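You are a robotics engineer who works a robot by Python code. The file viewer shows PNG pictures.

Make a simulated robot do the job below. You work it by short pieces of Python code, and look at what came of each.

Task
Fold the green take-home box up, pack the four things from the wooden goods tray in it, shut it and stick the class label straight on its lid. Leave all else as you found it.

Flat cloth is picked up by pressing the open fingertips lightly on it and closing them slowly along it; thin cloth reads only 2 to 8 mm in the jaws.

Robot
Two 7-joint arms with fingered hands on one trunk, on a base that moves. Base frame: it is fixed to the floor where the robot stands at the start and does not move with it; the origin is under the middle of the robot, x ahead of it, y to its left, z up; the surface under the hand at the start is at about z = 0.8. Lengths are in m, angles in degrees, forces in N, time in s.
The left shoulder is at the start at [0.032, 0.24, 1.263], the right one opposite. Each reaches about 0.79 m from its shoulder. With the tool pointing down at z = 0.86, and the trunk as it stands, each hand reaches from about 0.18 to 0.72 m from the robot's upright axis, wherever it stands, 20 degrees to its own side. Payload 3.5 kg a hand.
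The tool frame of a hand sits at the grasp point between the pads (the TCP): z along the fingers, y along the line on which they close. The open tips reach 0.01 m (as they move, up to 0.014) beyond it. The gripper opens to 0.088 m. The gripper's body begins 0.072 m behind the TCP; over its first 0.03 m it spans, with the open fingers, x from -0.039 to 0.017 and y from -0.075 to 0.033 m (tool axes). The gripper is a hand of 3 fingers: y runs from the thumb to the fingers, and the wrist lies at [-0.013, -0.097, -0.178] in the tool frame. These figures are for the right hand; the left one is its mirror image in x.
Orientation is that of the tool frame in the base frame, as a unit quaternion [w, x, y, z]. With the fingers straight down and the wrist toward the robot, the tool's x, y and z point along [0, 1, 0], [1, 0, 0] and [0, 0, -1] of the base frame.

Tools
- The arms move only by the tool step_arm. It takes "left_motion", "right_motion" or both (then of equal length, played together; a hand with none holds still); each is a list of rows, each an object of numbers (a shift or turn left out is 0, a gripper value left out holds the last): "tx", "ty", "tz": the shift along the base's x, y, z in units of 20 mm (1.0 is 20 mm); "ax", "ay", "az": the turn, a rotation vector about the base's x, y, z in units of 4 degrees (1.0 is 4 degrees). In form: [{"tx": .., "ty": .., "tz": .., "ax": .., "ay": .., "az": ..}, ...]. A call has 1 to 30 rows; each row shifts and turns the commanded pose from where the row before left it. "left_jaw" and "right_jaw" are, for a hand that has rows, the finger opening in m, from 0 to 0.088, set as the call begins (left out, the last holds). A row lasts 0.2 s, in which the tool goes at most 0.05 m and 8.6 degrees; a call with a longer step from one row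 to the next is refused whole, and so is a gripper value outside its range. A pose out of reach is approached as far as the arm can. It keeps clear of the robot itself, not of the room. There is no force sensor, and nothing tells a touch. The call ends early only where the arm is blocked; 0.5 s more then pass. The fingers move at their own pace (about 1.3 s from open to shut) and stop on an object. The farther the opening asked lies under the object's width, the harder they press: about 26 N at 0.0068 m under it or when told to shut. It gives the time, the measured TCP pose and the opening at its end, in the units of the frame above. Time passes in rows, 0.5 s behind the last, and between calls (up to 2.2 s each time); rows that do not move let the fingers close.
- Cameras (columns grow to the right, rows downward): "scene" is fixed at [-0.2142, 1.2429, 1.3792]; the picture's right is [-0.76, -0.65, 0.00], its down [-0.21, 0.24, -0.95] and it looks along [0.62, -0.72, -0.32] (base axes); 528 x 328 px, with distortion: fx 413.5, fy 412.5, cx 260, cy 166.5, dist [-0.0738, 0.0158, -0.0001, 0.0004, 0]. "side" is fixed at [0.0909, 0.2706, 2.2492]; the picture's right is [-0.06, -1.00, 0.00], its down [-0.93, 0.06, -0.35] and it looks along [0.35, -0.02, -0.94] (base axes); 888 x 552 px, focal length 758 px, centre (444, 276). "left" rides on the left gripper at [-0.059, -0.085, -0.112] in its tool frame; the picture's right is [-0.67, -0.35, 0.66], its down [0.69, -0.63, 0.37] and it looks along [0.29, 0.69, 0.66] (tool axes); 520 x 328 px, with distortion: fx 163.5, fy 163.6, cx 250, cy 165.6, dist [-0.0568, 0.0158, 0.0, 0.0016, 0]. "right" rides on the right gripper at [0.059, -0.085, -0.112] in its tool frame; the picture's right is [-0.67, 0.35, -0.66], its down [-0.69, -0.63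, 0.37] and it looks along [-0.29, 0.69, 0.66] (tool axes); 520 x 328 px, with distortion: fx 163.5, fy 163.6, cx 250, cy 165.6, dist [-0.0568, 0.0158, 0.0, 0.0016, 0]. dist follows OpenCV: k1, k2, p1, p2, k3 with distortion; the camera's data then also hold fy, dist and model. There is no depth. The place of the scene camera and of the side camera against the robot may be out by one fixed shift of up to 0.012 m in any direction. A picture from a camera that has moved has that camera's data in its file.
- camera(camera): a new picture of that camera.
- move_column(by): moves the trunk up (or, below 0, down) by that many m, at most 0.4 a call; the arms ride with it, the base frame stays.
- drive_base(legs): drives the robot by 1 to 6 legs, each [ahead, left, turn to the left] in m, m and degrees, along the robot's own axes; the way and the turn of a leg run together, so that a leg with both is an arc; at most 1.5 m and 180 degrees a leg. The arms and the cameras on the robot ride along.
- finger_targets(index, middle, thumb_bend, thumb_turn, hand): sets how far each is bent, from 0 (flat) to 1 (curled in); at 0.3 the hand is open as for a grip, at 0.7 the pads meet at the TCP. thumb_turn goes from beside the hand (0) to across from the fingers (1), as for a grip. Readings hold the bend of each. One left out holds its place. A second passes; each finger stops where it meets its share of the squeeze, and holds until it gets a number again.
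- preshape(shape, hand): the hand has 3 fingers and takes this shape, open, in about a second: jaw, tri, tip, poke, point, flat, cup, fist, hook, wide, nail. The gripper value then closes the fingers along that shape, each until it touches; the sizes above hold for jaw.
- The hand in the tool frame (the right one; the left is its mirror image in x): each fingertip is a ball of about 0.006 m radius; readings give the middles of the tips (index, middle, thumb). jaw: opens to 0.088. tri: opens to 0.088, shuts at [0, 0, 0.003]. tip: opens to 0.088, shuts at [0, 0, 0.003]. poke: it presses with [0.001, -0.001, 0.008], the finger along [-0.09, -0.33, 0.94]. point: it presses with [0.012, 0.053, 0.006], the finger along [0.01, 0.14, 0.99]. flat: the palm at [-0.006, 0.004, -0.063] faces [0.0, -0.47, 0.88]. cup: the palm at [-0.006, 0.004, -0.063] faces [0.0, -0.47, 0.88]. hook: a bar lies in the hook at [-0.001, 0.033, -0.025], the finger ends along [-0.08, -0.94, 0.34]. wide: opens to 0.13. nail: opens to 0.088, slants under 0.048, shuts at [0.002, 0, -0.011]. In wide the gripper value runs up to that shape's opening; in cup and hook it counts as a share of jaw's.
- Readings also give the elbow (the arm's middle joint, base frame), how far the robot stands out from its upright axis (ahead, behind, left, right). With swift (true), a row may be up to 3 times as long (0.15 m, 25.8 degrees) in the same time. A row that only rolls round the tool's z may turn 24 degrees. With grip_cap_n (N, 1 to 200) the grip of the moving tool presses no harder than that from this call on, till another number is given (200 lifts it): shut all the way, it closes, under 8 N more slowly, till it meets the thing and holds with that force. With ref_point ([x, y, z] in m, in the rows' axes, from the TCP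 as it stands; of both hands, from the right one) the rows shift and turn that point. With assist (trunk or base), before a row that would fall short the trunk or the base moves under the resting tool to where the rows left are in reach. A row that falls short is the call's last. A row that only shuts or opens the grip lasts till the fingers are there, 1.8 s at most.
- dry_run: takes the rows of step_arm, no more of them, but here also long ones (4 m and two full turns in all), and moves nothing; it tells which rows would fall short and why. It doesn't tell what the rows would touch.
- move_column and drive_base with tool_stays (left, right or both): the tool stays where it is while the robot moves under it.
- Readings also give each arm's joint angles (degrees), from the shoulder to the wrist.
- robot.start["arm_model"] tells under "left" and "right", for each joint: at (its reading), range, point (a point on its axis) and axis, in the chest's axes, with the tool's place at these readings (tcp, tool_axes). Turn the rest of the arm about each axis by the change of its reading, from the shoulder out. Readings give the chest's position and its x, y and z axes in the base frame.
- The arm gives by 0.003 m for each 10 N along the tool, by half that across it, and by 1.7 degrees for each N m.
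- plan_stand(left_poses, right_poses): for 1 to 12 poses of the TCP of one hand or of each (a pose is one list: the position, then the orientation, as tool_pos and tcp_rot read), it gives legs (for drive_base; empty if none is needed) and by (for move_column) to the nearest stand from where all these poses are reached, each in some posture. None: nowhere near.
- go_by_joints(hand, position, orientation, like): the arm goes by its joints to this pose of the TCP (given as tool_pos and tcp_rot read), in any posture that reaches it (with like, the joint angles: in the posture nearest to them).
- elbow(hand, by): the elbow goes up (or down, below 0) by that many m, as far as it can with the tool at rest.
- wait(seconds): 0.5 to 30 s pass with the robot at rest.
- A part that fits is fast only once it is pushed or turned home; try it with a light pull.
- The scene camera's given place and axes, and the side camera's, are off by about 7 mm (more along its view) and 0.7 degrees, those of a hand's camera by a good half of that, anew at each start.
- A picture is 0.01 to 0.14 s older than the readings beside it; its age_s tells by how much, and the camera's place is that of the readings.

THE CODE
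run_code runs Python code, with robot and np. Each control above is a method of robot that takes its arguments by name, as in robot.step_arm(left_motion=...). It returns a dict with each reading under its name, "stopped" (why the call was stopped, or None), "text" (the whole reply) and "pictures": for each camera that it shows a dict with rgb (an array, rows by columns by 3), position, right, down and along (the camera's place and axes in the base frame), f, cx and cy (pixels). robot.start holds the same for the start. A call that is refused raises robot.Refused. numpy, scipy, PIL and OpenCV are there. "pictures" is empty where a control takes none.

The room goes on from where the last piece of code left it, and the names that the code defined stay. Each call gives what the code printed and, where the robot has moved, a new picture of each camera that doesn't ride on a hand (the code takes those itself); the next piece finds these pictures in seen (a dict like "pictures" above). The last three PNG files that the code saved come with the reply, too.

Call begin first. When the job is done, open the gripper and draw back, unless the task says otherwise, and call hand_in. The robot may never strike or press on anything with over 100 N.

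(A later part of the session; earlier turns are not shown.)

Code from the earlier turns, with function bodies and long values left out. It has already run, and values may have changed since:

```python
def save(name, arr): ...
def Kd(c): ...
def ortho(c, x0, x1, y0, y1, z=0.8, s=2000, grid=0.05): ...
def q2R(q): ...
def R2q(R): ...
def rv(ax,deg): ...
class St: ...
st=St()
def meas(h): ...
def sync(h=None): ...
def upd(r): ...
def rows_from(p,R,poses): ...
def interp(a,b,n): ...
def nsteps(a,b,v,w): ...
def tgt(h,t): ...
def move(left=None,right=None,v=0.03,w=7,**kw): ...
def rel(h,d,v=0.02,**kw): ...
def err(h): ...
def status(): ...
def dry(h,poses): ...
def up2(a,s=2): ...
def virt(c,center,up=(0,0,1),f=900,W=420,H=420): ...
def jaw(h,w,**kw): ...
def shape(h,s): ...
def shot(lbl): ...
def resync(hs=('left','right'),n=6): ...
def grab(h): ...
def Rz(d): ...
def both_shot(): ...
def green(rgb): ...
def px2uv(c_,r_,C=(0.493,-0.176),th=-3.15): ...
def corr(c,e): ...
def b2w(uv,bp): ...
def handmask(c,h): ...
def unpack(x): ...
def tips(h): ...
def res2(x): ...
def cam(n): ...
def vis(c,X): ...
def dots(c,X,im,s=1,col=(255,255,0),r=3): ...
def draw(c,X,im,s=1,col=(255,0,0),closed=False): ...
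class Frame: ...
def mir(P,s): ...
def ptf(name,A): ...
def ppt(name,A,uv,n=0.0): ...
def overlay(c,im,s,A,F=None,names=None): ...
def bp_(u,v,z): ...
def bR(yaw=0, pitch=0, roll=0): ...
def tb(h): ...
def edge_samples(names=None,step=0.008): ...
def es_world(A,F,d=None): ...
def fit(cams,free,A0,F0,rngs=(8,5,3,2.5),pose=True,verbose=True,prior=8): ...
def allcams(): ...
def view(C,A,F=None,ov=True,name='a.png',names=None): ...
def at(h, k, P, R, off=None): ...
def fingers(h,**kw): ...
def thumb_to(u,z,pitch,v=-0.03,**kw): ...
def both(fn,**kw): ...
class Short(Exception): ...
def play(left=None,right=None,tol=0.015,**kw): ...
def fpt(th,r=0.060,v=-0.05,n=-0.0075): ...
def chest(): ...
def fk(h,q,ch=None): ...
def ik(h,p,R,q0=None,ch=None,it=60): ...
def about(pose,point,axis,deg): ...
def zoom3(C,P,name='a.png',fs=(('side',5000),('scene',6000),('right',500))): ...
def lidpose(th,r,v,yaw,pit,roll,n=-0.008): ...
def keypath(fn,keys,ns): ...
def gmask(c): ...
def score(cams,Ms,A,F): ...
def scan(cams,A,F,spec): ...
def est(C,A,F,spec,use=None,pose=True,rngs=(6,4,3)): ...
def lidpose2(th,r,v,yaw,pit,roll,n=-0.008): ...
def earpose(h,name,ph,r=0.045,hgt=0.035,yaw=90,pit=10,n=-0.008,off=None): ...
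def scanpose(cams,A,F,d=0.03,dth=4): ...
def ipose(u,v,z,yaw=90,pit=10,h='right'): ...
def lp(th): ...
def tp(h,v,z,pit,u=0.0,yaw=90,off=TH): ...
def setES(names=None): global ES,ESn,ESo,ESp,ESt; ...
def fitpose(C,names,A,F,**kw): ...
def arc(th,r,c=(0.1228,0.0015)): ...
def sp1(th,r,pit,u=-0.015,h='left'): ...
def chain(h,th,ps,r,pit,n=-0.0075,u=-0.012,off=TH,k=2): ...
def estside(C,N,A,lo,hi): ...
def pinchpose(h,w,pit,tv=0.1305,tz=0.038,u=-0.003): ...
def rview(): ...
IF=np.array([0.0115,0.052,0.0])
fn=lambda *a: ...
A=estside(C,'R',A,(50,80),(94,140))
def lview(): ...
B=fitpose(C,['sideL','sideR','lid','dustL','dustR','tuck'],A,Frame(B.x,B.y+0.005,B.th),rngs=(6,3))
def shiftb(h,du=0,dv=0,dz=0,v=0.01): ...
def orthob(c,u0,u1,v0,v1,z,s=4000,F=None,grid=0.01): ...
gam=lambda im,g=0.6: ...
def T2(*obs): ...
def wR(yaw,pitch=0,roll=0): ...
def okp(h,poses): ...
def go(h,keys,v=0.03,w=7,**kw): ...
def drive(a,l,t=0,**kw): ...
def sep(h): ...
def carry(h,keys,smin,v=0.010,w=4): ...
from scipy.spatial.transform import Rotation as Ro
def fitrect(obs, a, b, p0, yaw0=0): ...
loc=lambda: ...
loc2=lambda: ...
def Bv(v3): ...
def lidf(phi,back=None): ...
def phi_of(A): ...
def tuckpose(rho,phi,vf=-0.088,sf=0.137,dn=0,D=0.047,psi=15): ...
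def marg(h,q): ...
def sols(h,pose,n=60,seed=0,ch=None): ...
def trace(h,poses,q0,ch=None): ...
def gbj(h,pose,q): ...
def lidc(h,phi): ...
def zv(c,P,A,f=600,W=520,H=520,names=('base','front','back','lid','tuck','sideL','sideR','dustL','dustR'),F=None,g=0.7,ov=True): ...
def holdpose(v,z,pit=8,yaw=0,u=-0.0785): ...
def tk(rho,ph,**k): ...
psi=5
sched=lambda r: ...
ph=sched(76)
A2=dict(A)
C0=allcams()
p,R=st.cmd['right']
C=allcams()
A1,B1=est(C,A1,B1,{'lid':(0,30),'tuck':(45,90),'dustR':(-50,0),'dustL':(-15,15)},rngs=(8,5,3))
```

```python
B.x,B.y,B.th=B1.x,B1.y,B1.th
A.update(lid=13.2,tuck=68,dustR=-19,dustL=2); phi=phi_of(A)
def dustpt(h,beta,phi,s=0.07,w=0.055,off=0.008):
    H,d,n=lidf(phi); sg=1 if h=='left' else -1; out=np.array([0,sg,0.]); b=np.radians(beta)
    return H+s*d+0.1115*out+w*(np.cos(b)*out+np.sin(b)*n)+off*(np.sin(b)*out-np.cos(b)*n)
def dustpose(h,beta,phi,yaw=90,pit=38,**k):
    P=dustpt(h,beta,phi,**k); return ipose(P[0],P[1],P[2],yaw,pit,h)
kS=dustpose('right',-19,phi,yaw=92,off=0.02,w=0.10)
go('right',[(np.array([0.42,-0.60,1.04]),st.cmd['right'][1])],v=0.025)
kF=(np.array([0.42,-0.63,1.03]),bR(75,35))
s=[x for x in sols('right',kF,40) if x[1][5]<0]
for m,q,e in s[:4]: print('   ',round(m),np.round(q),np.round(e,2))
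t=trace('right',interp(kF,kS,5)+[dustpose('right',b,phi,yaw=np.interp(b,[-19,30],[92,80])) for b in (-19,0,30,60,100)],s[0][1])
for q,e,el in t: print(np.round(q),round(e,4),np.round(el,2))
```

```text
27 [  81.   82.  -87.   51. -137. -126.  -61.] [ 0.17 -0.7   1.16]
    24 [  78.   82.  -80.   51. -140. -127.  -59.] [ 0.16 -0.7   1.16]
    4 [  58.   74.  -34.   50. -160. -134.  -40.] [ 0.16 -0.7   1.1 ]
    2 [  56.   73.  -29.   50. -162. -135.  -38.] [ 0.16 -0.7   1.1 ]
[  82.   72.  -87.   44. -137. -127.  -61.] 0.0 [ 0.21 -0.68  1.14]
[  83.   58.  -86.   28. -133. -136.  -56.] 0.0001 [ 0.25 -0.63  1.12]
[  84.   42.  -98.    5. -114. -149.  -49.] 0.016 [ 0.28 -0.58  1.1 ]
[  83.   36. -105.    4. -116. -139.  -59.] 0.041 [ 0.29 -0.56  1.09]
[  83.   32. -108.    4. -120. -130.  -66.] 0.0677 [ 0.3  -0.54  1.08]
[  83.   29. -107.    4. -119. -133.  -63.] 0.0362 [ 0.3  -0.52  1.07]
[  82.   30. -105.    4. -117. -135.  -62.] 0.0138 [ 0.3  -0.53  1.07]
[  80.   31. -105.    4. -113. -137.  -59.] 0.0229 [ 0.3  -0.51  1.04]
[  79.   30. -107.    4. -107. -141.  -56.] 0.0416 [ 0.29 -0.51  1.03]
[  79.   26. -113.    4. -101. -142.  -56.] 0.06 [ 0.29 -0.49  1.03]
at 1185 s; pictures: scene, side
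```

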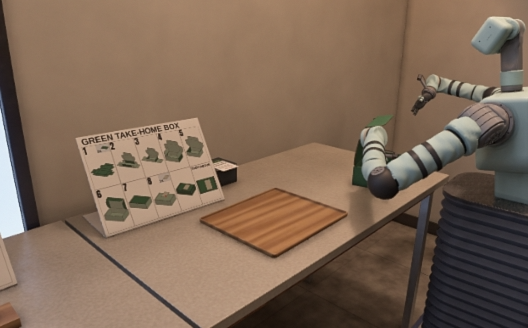

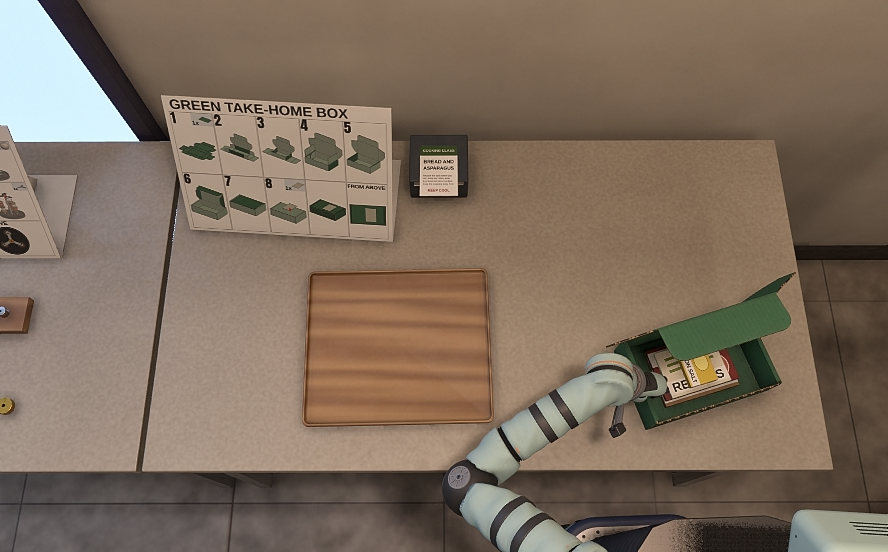

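```python
kF=(np.array([0.33,-0.62,1.05]),wR(50,15))
s=[x for x in sols('right',kF,60) if x[1][5]<0 and x[1][4]>0]
for m,q,e in s[:4]: print('   ',round(m),np.round(q),np.round(e,2))
cl=st.cmd['left']
gbj('right',kF,s[0][1])
print(cl[0],st.cmd['left'][0])
kr1=(bp_(-0.02,-0.119,0.115),bR(90,0)); kr2=(bp_(-0.02,-0.119,0.040),bR(90,0))
k0=(bp_(-0.04,-0.22,0.15),bR(80,5))
print(dry('right',interp(st.cmd['right'],k0,6)+interp(k0,kr1,4)+interp(kr1,kr2,3)))
```

```text
22 [  11.   67.   37.  108.  142. -108.    2.] [ 0.03 -0.73  1.02]
    21 [  16.   61.   38.  108.  143. -118.    9.] [ 0.05 -0.71  0.99]
    21 [  4.  72.  36. 108. 143. -98.  -5.] [ 0.01 -0.74  1.04]
    20 [  0.  76.  36. 107. 144. -93.  -9.] [-0.   -0.74  1.06]
stopped None
resync left [ 2.2  0.1 -2.4]
resync right [ 1.2 -0.9 -0.2]
left [ 0.3583 -0.1174  0.8391] err [ 0.2 -0.4  2.9] [ 0.  -0.1 -0. ] open 0.003 q [42.0, 49.2, -38.2, 118.6, 95.2, -80.9, 4.4] elb [0.2023, 0.22, 0.965]
right [ 0.3301 -0.6207  1.0499] err [-0.  -0.3  0.1] [-0.  0.  0.] open 0.0339 q [-5.4, 80.2, 37.0, 106.7, 146.1, -86.8, -14.6] elb [-0.014, -0.7434, 1.0845]
[ 0.3574 -0.1171  0.834 ] [ 0.3581 -0.1171  0.8362]
every row is in reach
right fingertips at the last pose, as now bent (base frame): [[0.405, -0.327, 0.837], [0.419, -0.325, 0.837], [0.42, -0.37, 0.838]]
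at 1194 s; pictures: scene, side
```

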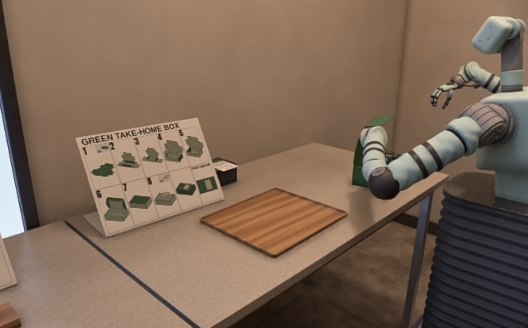

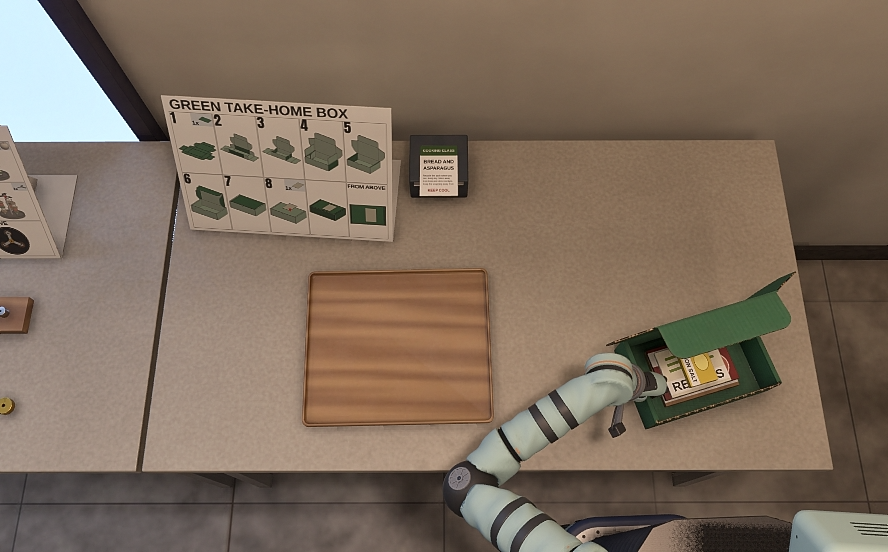

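```python
kr1=(bp_(-0.035,-0.119,0.097),bR(90,0)); kr2=(bp_(-0.03,-0.119,0.040),bR(90,0))
go('right',[(bp_(-0.045,-0.22,0.12),bR(80,5)),kr1],v=0.025)
go('right',[kr2],v=0.012)
jaw('right',0.0)
print(tb('right'),st.last['right_opening'],err('right'))
p,R=st.cmd['left']; go('left',[np.array([p[0],p[1],0.8405])],v=0.003)
print(err('left'))
def boxmove(F0,F1,n):
    out={'left':[],'right':[]}
    for h in out:
        p,R=st.cmd[h]
        pl=Rz(-F0.th)@(p-np.array([F0.x,F0.y,0])); Rl=Rz(-F0.th)@R
        for t in np.linspace(0,1,n+1)[1:]:
            th=F0.th+t*(F1.th-F0.th); c=np.array([F0.x+t*(F1.x-F0.x),F0.y+t*(F1.y-F0.y),0])
            out[h].append((c+Rz(th)@pl,Rz(th)@Rl))
    return out
F1=Frame(0.358,-0.205,-2.5)
o=boxmove(B,F1,14)
print(dry('left',o['left'])[:120]); print(dry('right',o['right'])[:120])
assert okp('left',o['left'])[0] and okp('right',o['right'])[0]
play(**o)
B.x,B.y,B.th=F1.x,F1.y,F1.th
status()
C=allcams()
A1,B1=est(C,A,B,{'lid':(0,30),'tuck':(55,80),'dustR':(-40,0)},rngs=(8,5,3))
view(C,A1,B1,True,'b.png')
```

```text
[[ -34.3 -110.7   38.5]
 [ -20.  -111.    37.9]
 [ -28.9 -128.7   39.1]] 0.0062 (array([0.6, 0.7, 1.3]), array([-0.5, -0.1, -0.3]))
(array([ 0.6,  0.8, -1.9]), array([-0.1,  0. ,  0. ]))
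every row is in reach
left fingertips at the last pose, as now bent (base frame): [[0.285, -0.113, 0.835], [0.301, -0.10
every row is in reach
right fingertips at the last pose, as now bent (base frame): [[0.371, -0.322, 0.837], [0.385, -0.3
Traceback (most recent call last):
  File "code175", line 21, in <module>
    play(**o)
    ~~~~^^^^^
  File "code27", line 11, in play
    r=upd(robot.step_arm(**args))
          ~~~~~~~~~~~~~~^^^^^^^^
Refused: row 1 steps farther than a row can; nothing moved
at 1201 s; pictures: scene, side
```

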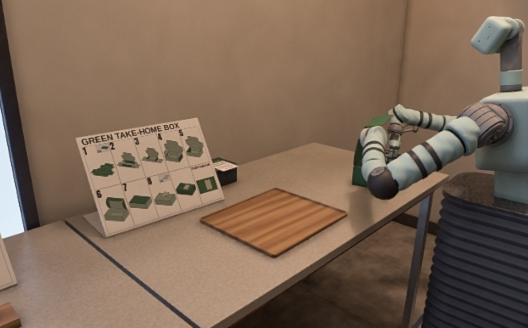

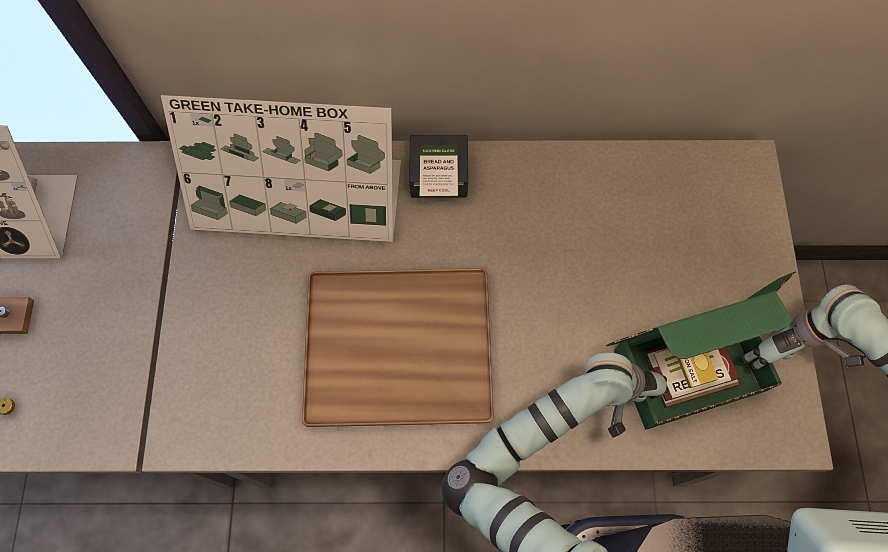

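```python
print(Rz(0))
def Z(d): return Ro.from_euler('z',d,degrees=True).as_matrix()
def boxmove(F0,F1,n):
    out={'left':[],'right':[]}
    for h in out:
        p,R=st.cmd[h]
        pl=Z(-F0.th)@(p-np.array([F0.x,F0.y,0])); Rl=Z(-F0.th)@R
        for t in np.linspace(0,1,n+1)[1:]:
            th=F0.th+t*(F1.th-F0.th); c=np.array([F0.x+t*(F1.x-F0.x),F0.y+t*(F1.y-F0.y),0])
            out[h].append((c+Z(th)@pl,Z(th)@Rl))
    return out
status()
o=boxmove(B,F1,14)
print(o['left'][0][0],o['left'][-1][0],o['right'][0][0],o['right'][-1][0])
assert np.linalg.norm(o['left'][0][0]-meas('left')[0])<0.01 and np.linalg.norm(o['right'][0][0]-meas('right')[0])<0.01
assert okp('left',o['left'])[0] and okp('right',o['right'])[0]
play(**o)
B.x,B.y,B.th=F1.x,F1.y,F1.th
status()
C=allcams()
A1,B1=est(C,A,B,{'lid':(0,30),'tuck':(55,80),'dustR':(-40,0)},rngs=(8,5,3))
view(C,A1,B1,True,'b.png')
```

```text
[[ 0.  1.  0.]
 [ 1.  0.  0.]
 [ 0.  0. -1.]]
left [ 0.3587 -0.1163  0.8386] err [ 0.6  0.8 -1.9] [-0.1  0.   0. ] open 0.0032 q [42.2, 49.5, -38.2, 119.0, 95.3, -81.0, 4.8] elb [0.2032, 0.2214, 0.9626]
right [ 0.4062 -0.3498  0.8414] err [0.9 0.7 1.4] [-0.5 -0.1 -0.4] open 0.0036 q [51.7, 44.9, -37.2, 95.0, 122.2, -98.7, -29.0] elb [0.2136, -0.6134, 0.9798]
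[ 0.3569 -0.1145  0.8405] [ 0.3413 -0.0851  0.8405] [ 0.3994 -0.3488  0.84  ] [ 0.3228 -0.3226  0.84  ]
left [ 0.3412 -0.0836  0.8378] err [-0.1  1.5 -2.7] [-0.1 -0.2 -0.2] open 0.002 q [41.1, 54.1, -36.8, 117.6, 110.3, -84.7, -14.9] elb [0.1913, 0.2376, 0.9793]
right [ 0.3235 -0.3214  0.8408] err [0.7 1.2 0.8] [-0.3 -0.1  0.1] open 0.0032 q [40.4, 49.6, -36.4, 121.0, 103.2, -86.5, -4.1] elb [0.1607, -0.6451, 0.9607]
Frame(0.3591,-0.2032,-2.69) {'lid': (11.6, 68), 'tuck': (68.5, 84), 'dustR': (-32.2, 23)} n [174, 110, 119, 128] med 0.54
at 1204 s; pictures: scene, side, b.png
```

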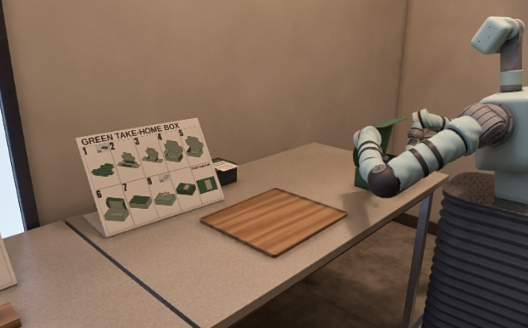

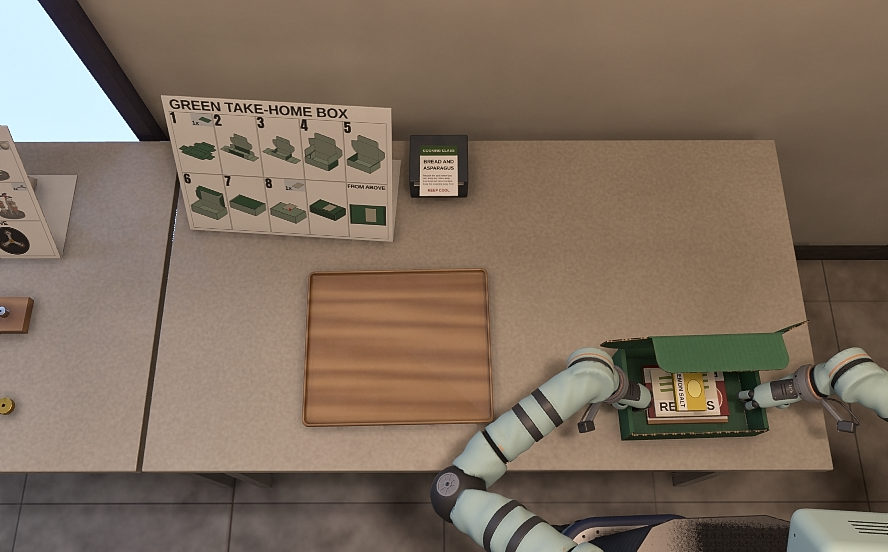

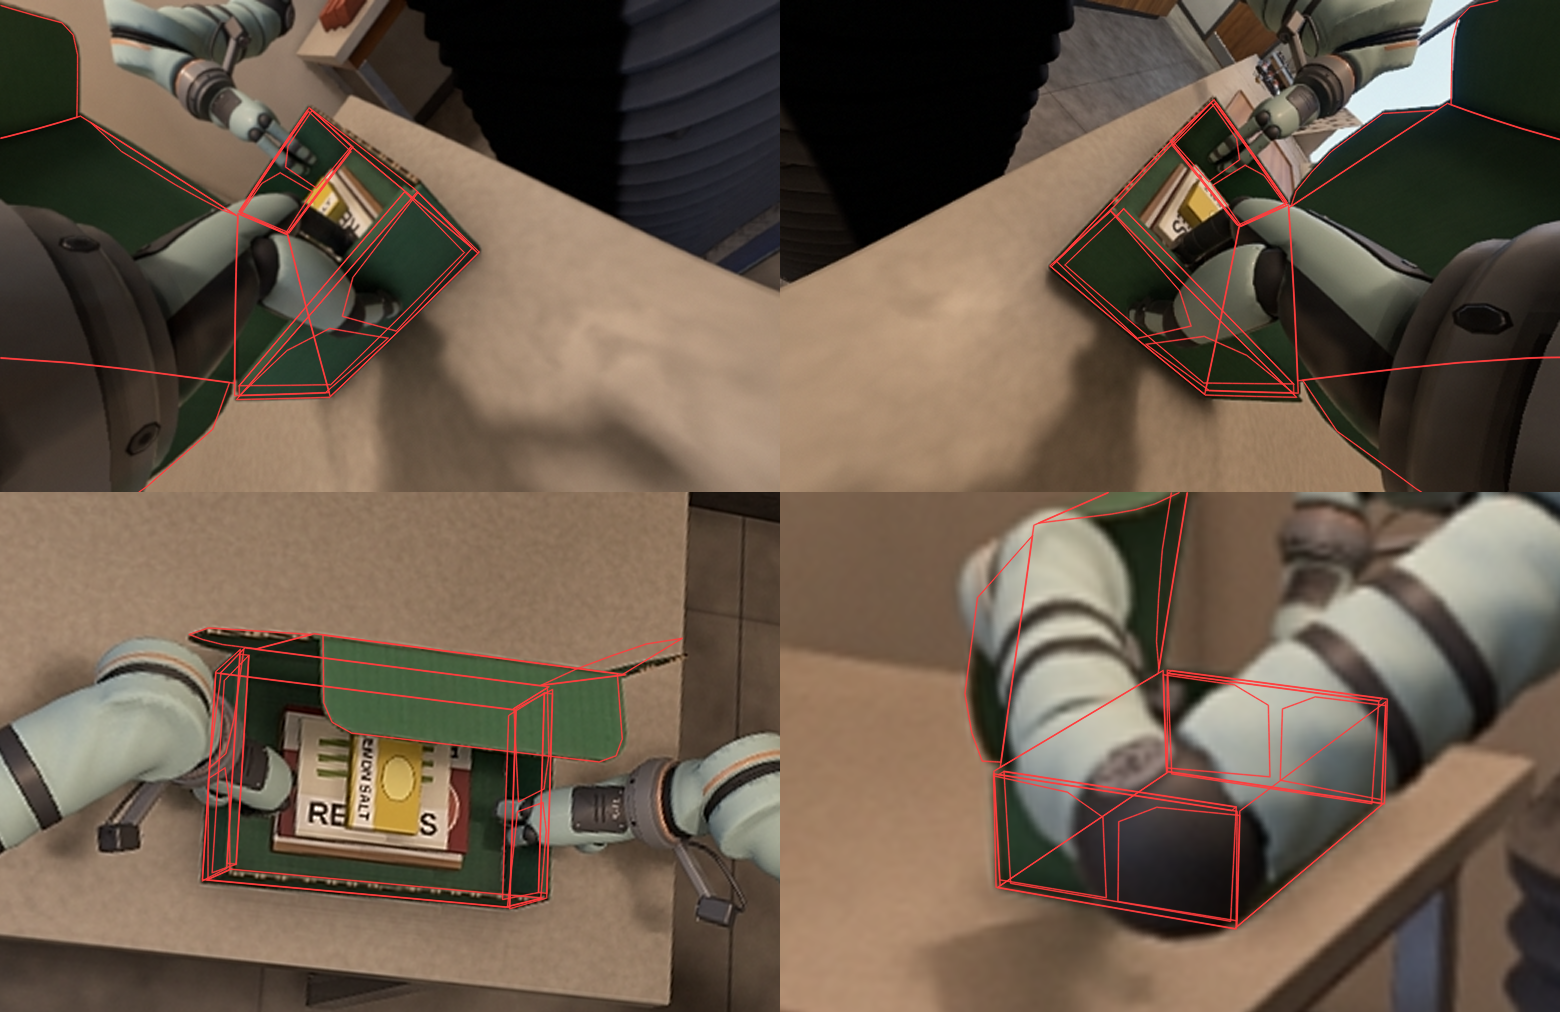

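```python
B.x,B.y,B.th=B1.x,B1.y,B1.th
A.update(lid=12,tuck=68,dustR=-20,dustL=2); phi=phi_of(A)
jaw('right',0.03)
p,R=st.cmd['left']; go('left',[np.array([p[0],p[1],0.830])],v=0.003)
print('left',err('left'),tb('left'))
go('right',[(bp_(-0.035,-0.119,0.097),bR(90,0)),(bp_(-0.02,-0.25,0.13),bR(90,15))],v=0.02)
shape('right','point')
def dpath(h,phi,b0,b1,n,pit=35,y0=92,y1=80,**k):
    return [dustpose(h,b,phi,yaw=np.interp(b,[-20,40],[y0,y1]),pit=pit,**k) for b in np.linspace(b0,b1,n)]
kS=dustpose('right',-20,phi,yaw=92,pit=35,off=0.02,w=0.10)
kS2=dustpose('right',-20,phi,yaw=92,pit=35,off=0.02,w=0.055)
path=interp(st.cmd['right'],kS,5)+[kS2]+dpath('right',phi,-20,100,7)
print(dry('right',path))
```

```text
left (array([-0.6,  0. ,  6.4]), array([-0.2, -0.4, -0.2])) [[-29.5 111.4  33.8]
 [-16.8 111.7  33.2]
 [-23.4 127.1  34.9]]
every row is in reach
right fingertips at the last pose, as now bent (base frame): [[0.369, -0.313, 0.935], [0.372, -0.389, 0.937], [0.36, -0.336, 0.943]]
at 1211 s; pictures: scene, side
```

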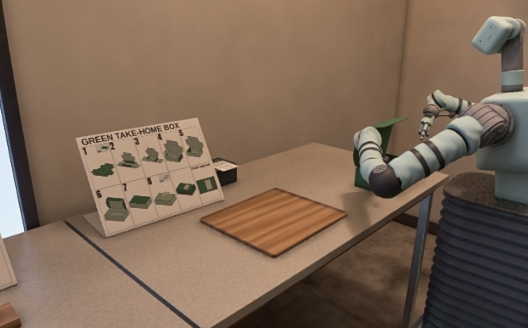

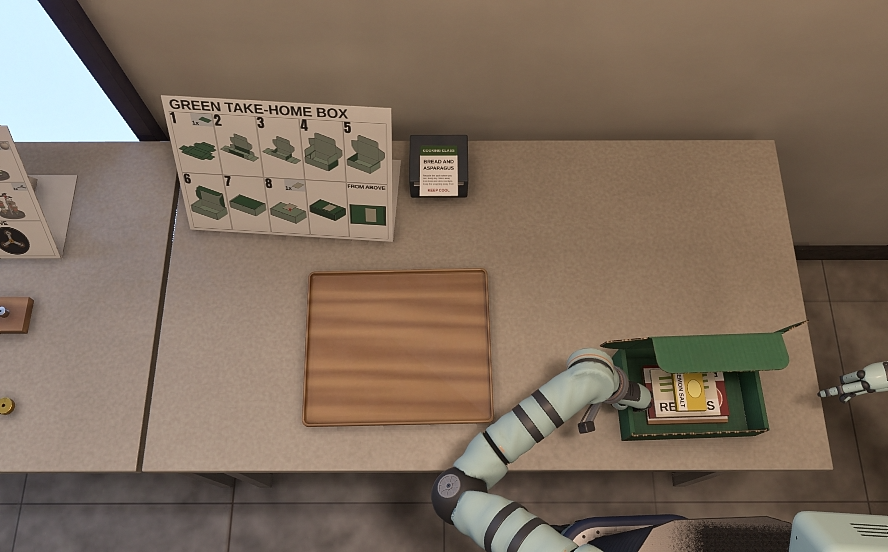

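```python
go('right',[ipose(0.06,-0.225,0.15,92,35,'right'),dustpose('right',-20,phi,yaw=92,pit=35,off=0.02,w=0.11),kS2],v=0.02)
print(tb('right')[0])
play(right=dpath('right',phi-3,-22,55,18,w=0.053))
print(tb('right')[0],err('right'),err('left'))
C=allcams()
A2=dict(A); A2.update(dustR=50,lid=18)
view(C,A2,B,True,'b.png')
```

```text
[ 106.8 -155.8  149.6]
[  29.6 -151.5  133.9] (array([ 1. , -1.6,  0.4]), array([-0.1,  0.1, -0.4])) (array([-1. ,  1.1,  7.4]), array([-0.1, -0.4, -0.2]))
at 1218 s; pictures: scene, side, b.png
```

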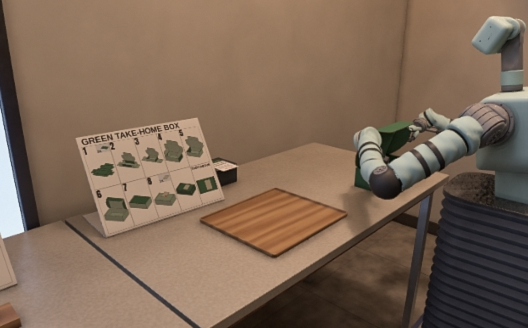

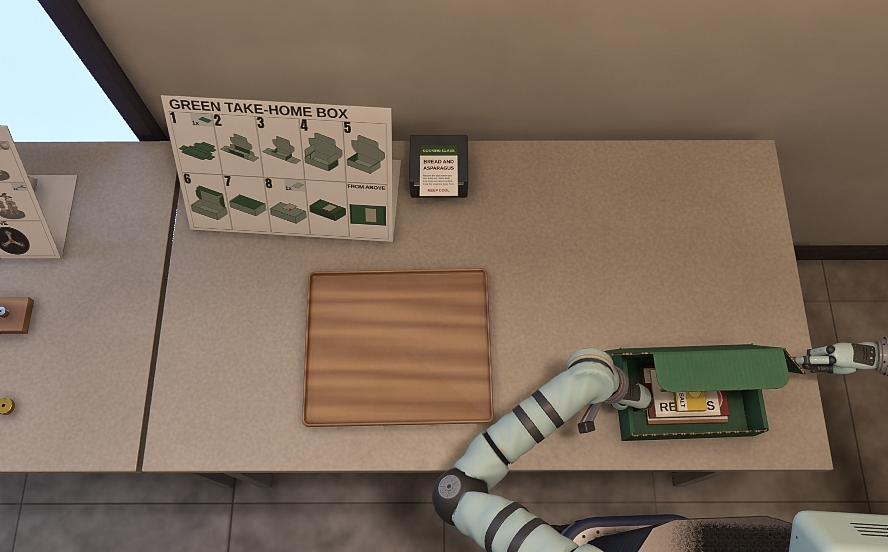

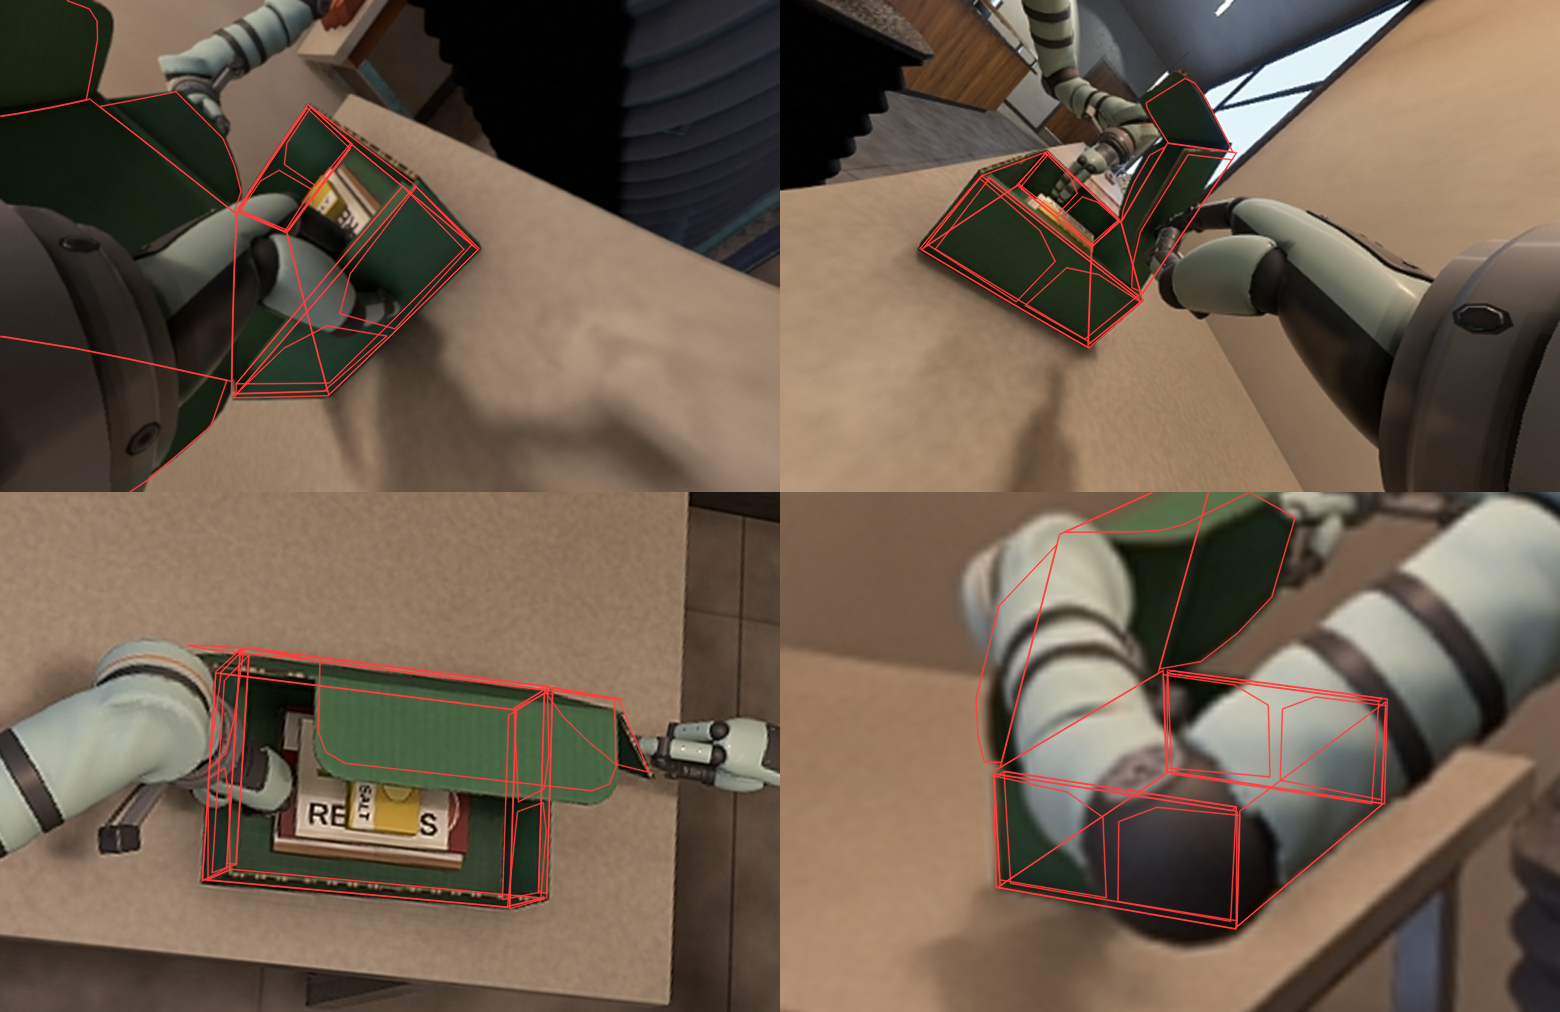

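```python
play(right=dpath('right',phi-3,58,101,11,w=0.052))
print(tb('right')[0],err('right'),err('left'))
C=allcams()
A2=dict(A); A2.update(dustR=100,lid=15)
view(C,A2,B,True,'b.png')
```

```text
[  12.8 -110.5  131.4] (array([-0.3,  0. , -0. ]), array([-0.1, -0.1, -0.1])) (array([-1.1,  1.1,  7.3]), array([-0.2, -0.4, -0.2]))
at 1221 s; pictures: scene, side, b.png
```

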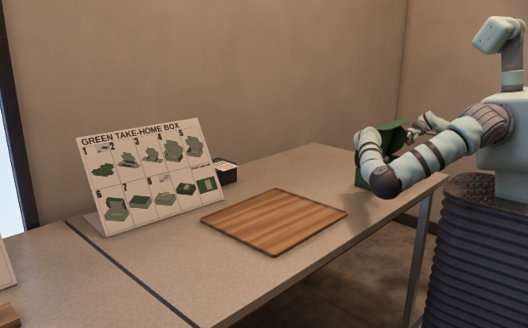

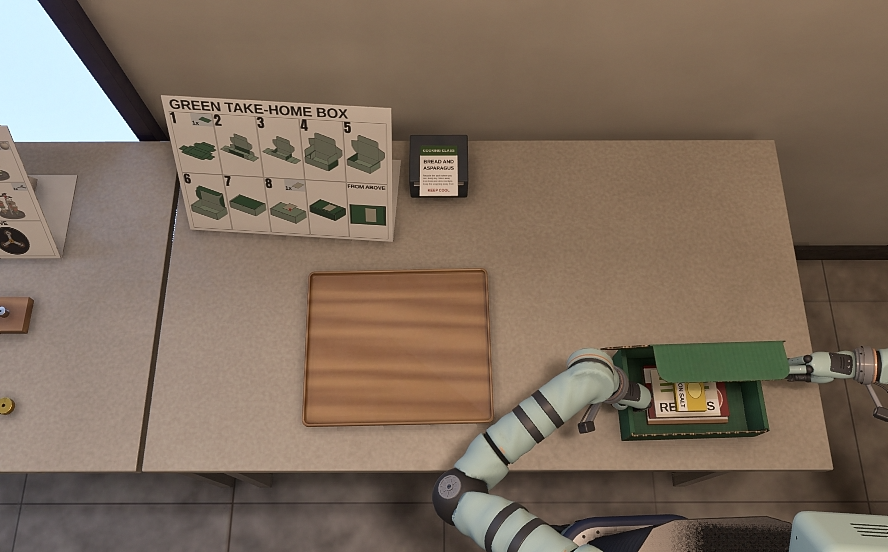

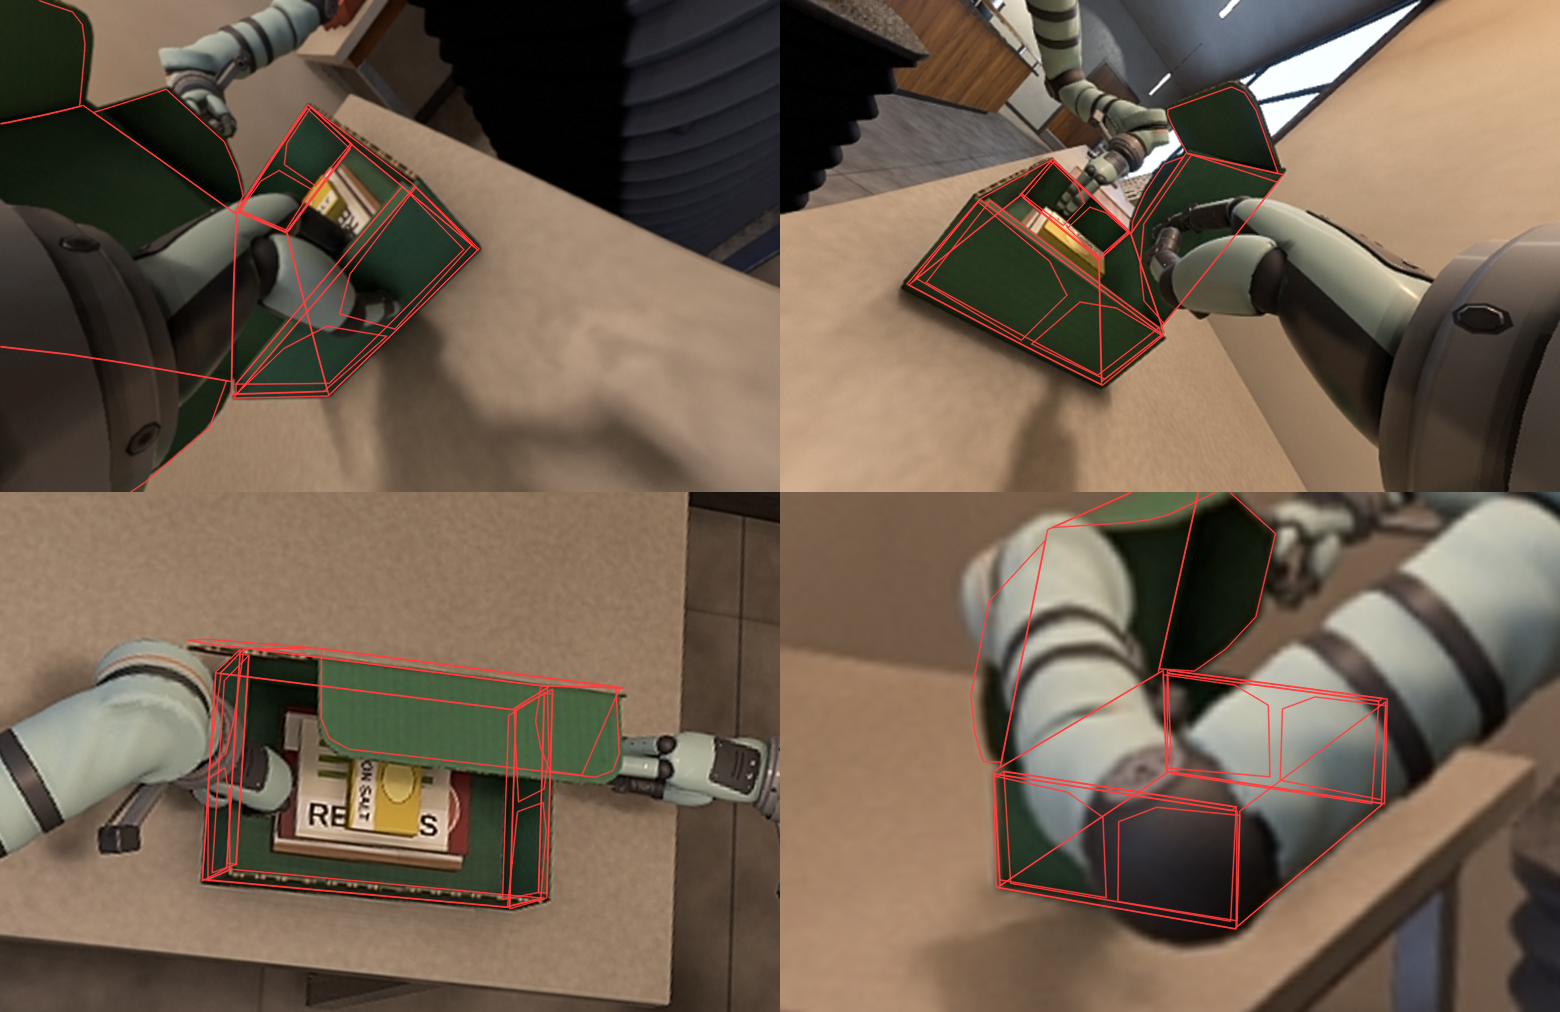

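```python
play(right=dpath('right',phi-3,95,48,8,w=0.052))
go('right',[ipose(0.01,-0.21,0.135,85,25,'right')],v=0.015)
C=allcams()
A2=dict(A); A2.update(dustR=62,lid=14)
A1,B1=est(C,A2,B,{'lid':(0,30),'dustR':(45,85)},rngs=(4,3,2))
shape('right','jaw'); jaw('right',0.03)
go('right',[(bp_(-0.055,-0.20,0.105),bR(90,5)),(bp_(-0.052,-0.119,0.097),bR(90,0))],v=0.02)
go('right',[(bp_(-0.05,-0.119,0.04),bR(90,0))],v=0.012)
jaw('right',0.0)
go('right',[(bp_(-0.05,-0.119,0.032),bR(90,0))],v=0.003)
print(tb('right'),st.last['right_opening'],err('right'))
p,R=st.cmd['left']; go('left',[np.array([p[0],p[1],0.837])],v=0.003)
jaw('left',0.03)
go('left',[(bp_(-0.03,0.119,0.097),bR(-90,0)),(bp_(-0.02,0.25,0.13),bR(-90,15))],v=0.02)
shape('left','point')
C=allcams()
A1,B1=est(C,A1,B,{'lid':(0,30),'dustR':(45,85),'dustL':(-10,15)},rngs=(4,3,2))
view(C,A1,B1,True,'b.png')
```

```text
Frame(0.3574,-0.2026,-2.20) {'lid': (13.6, 57), 'dustR': (67.1, 52)} n [138, 112, 114, 133] med 0.4
[[ -55.  -113.1   34.4]
 [ -40.8 -112.1   35.6]
 [ -50.7 -127.3   36.9]] 0.0014 (array([-0.1,  1.1,  6.6]), array([-0. , -0.1, -0.2]))
Frame(0.3589,-0.2035,-2.43) {'lid': (14.0, 51), 'dustR': (67.8, 50), 'dustL': (4.6, 4)} n [182, 162, 150, 99] med 0.35
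at 1242 s; pictures: scene, side, b.png
```

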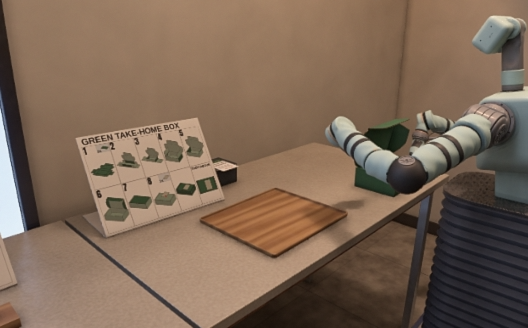

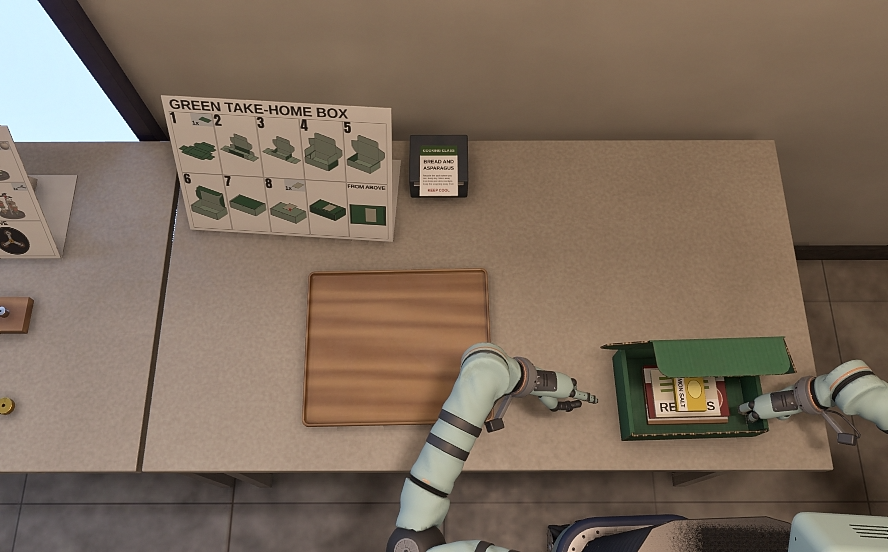

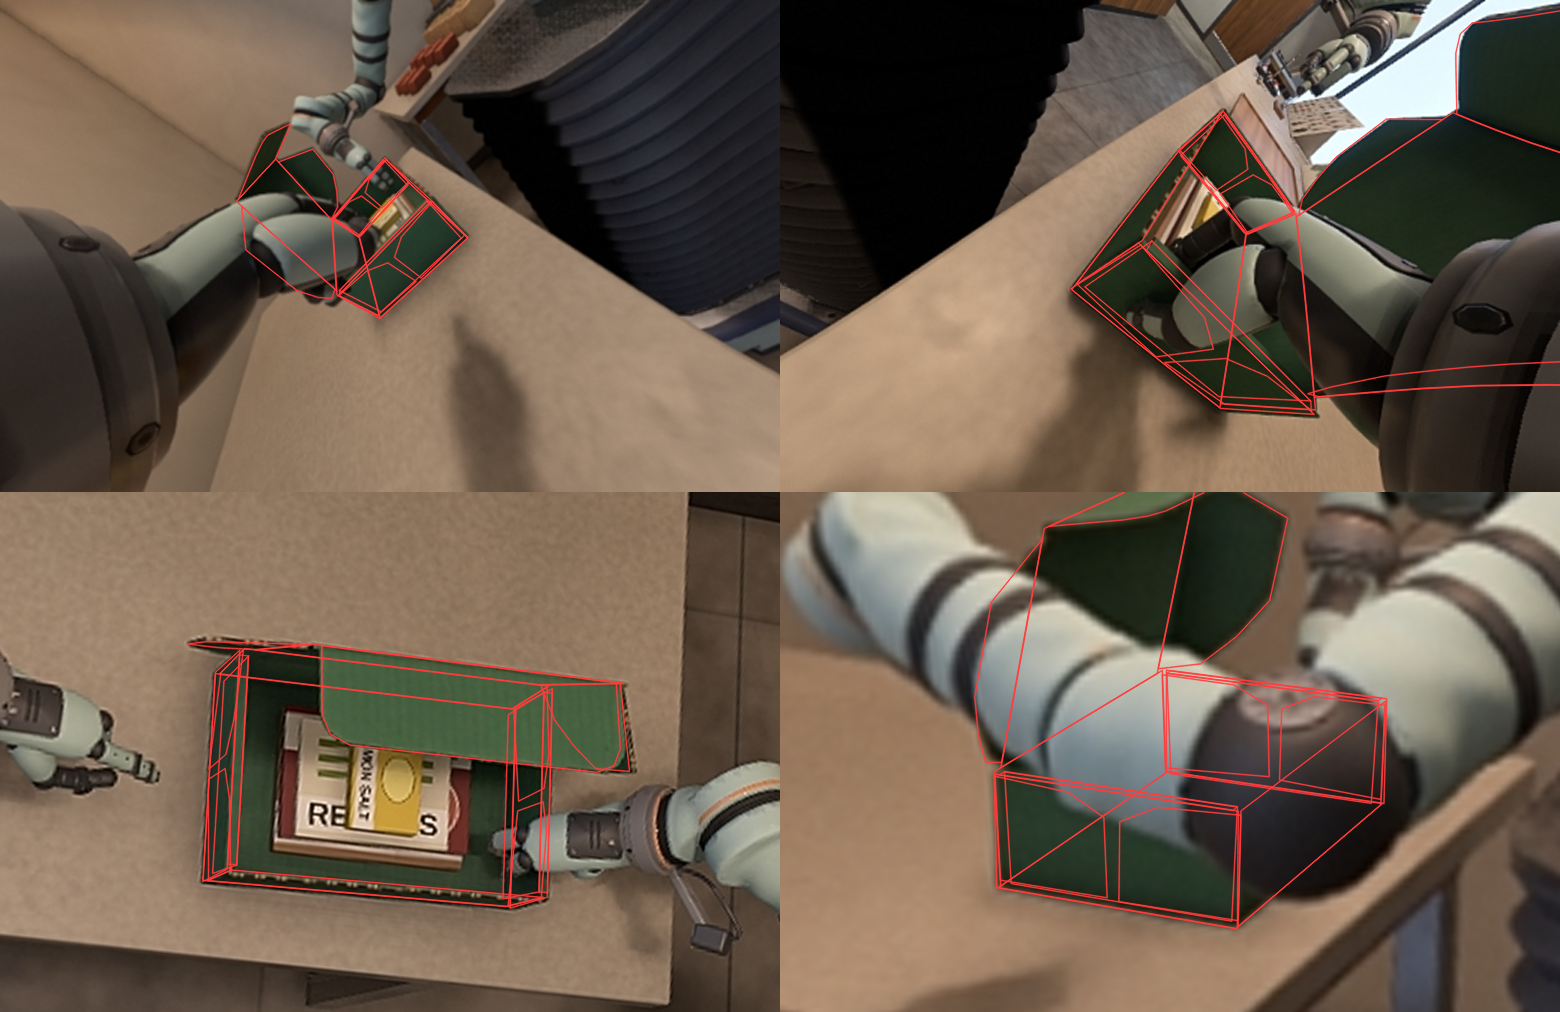

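```python
B.x,B.y,B.th=B1.x,B1.y,B1.th
A.update(lid=14,dustR=68,dustL=3); phi=phi_of(A)
def ip(h,P,yaw,pit):
    R=bR(yaw if h=='right' else -yaw,pit); o=IF*np.array([1 if h=='right' else -1,1,1])
    return (bp_(*P)-R@o,R)
def dustpose(h,beta,phi,yaw=90,pit=38,**k): return ip(h,dustpt(h,beta,phi,**k),yaw,pit)
kS=dustpose('left',2,phi,yaw=92,pit=35,off=0.02,w=0.11)
kS2=dustpose('left',2,phi,yaw=92,pit=35,off=0.02,w=0.055)
k0=ip('left',(0.04,0.225,0.15),92,35)
path=interp(st.cmd['left'],k0,4)+interp(k0,kS,3)+[kS2]+dpath('left',phi-3,0,100,7)
ok,s_=okp('left',path); print(s_); assert ok
go('left',[k0,kS,kS2],v=0.02)
print(tb('left')[0])
play(left=dpath('left',phi-3,-2,55,14,w=0.053))
print(tb('left')[0],err('left'),err('right'))
C=allcams()
A2=dict(A); A2.update(dustL=48,lid=22)
view(C,A2,B,True,'b.png')
```

```text
every row is in reach
left fingertips at the last pose, as now bent (base frame): [[0.373, -0.096, 0.927], [0.384, -0.019, 0.929], [0.364, -0.063, 0.931]]
[ 85.  167.7 147.1]
[ 24.9 150.  128.8] (array([-0.8,  1.4, -3.8]), array([-0.3, -0.1, -0.1])) (array([-0.5,  1.3,  5.5]), array([-0.2, -0.1, -0.3]))
at 1248 s; pictures: scene, side, b.png
```

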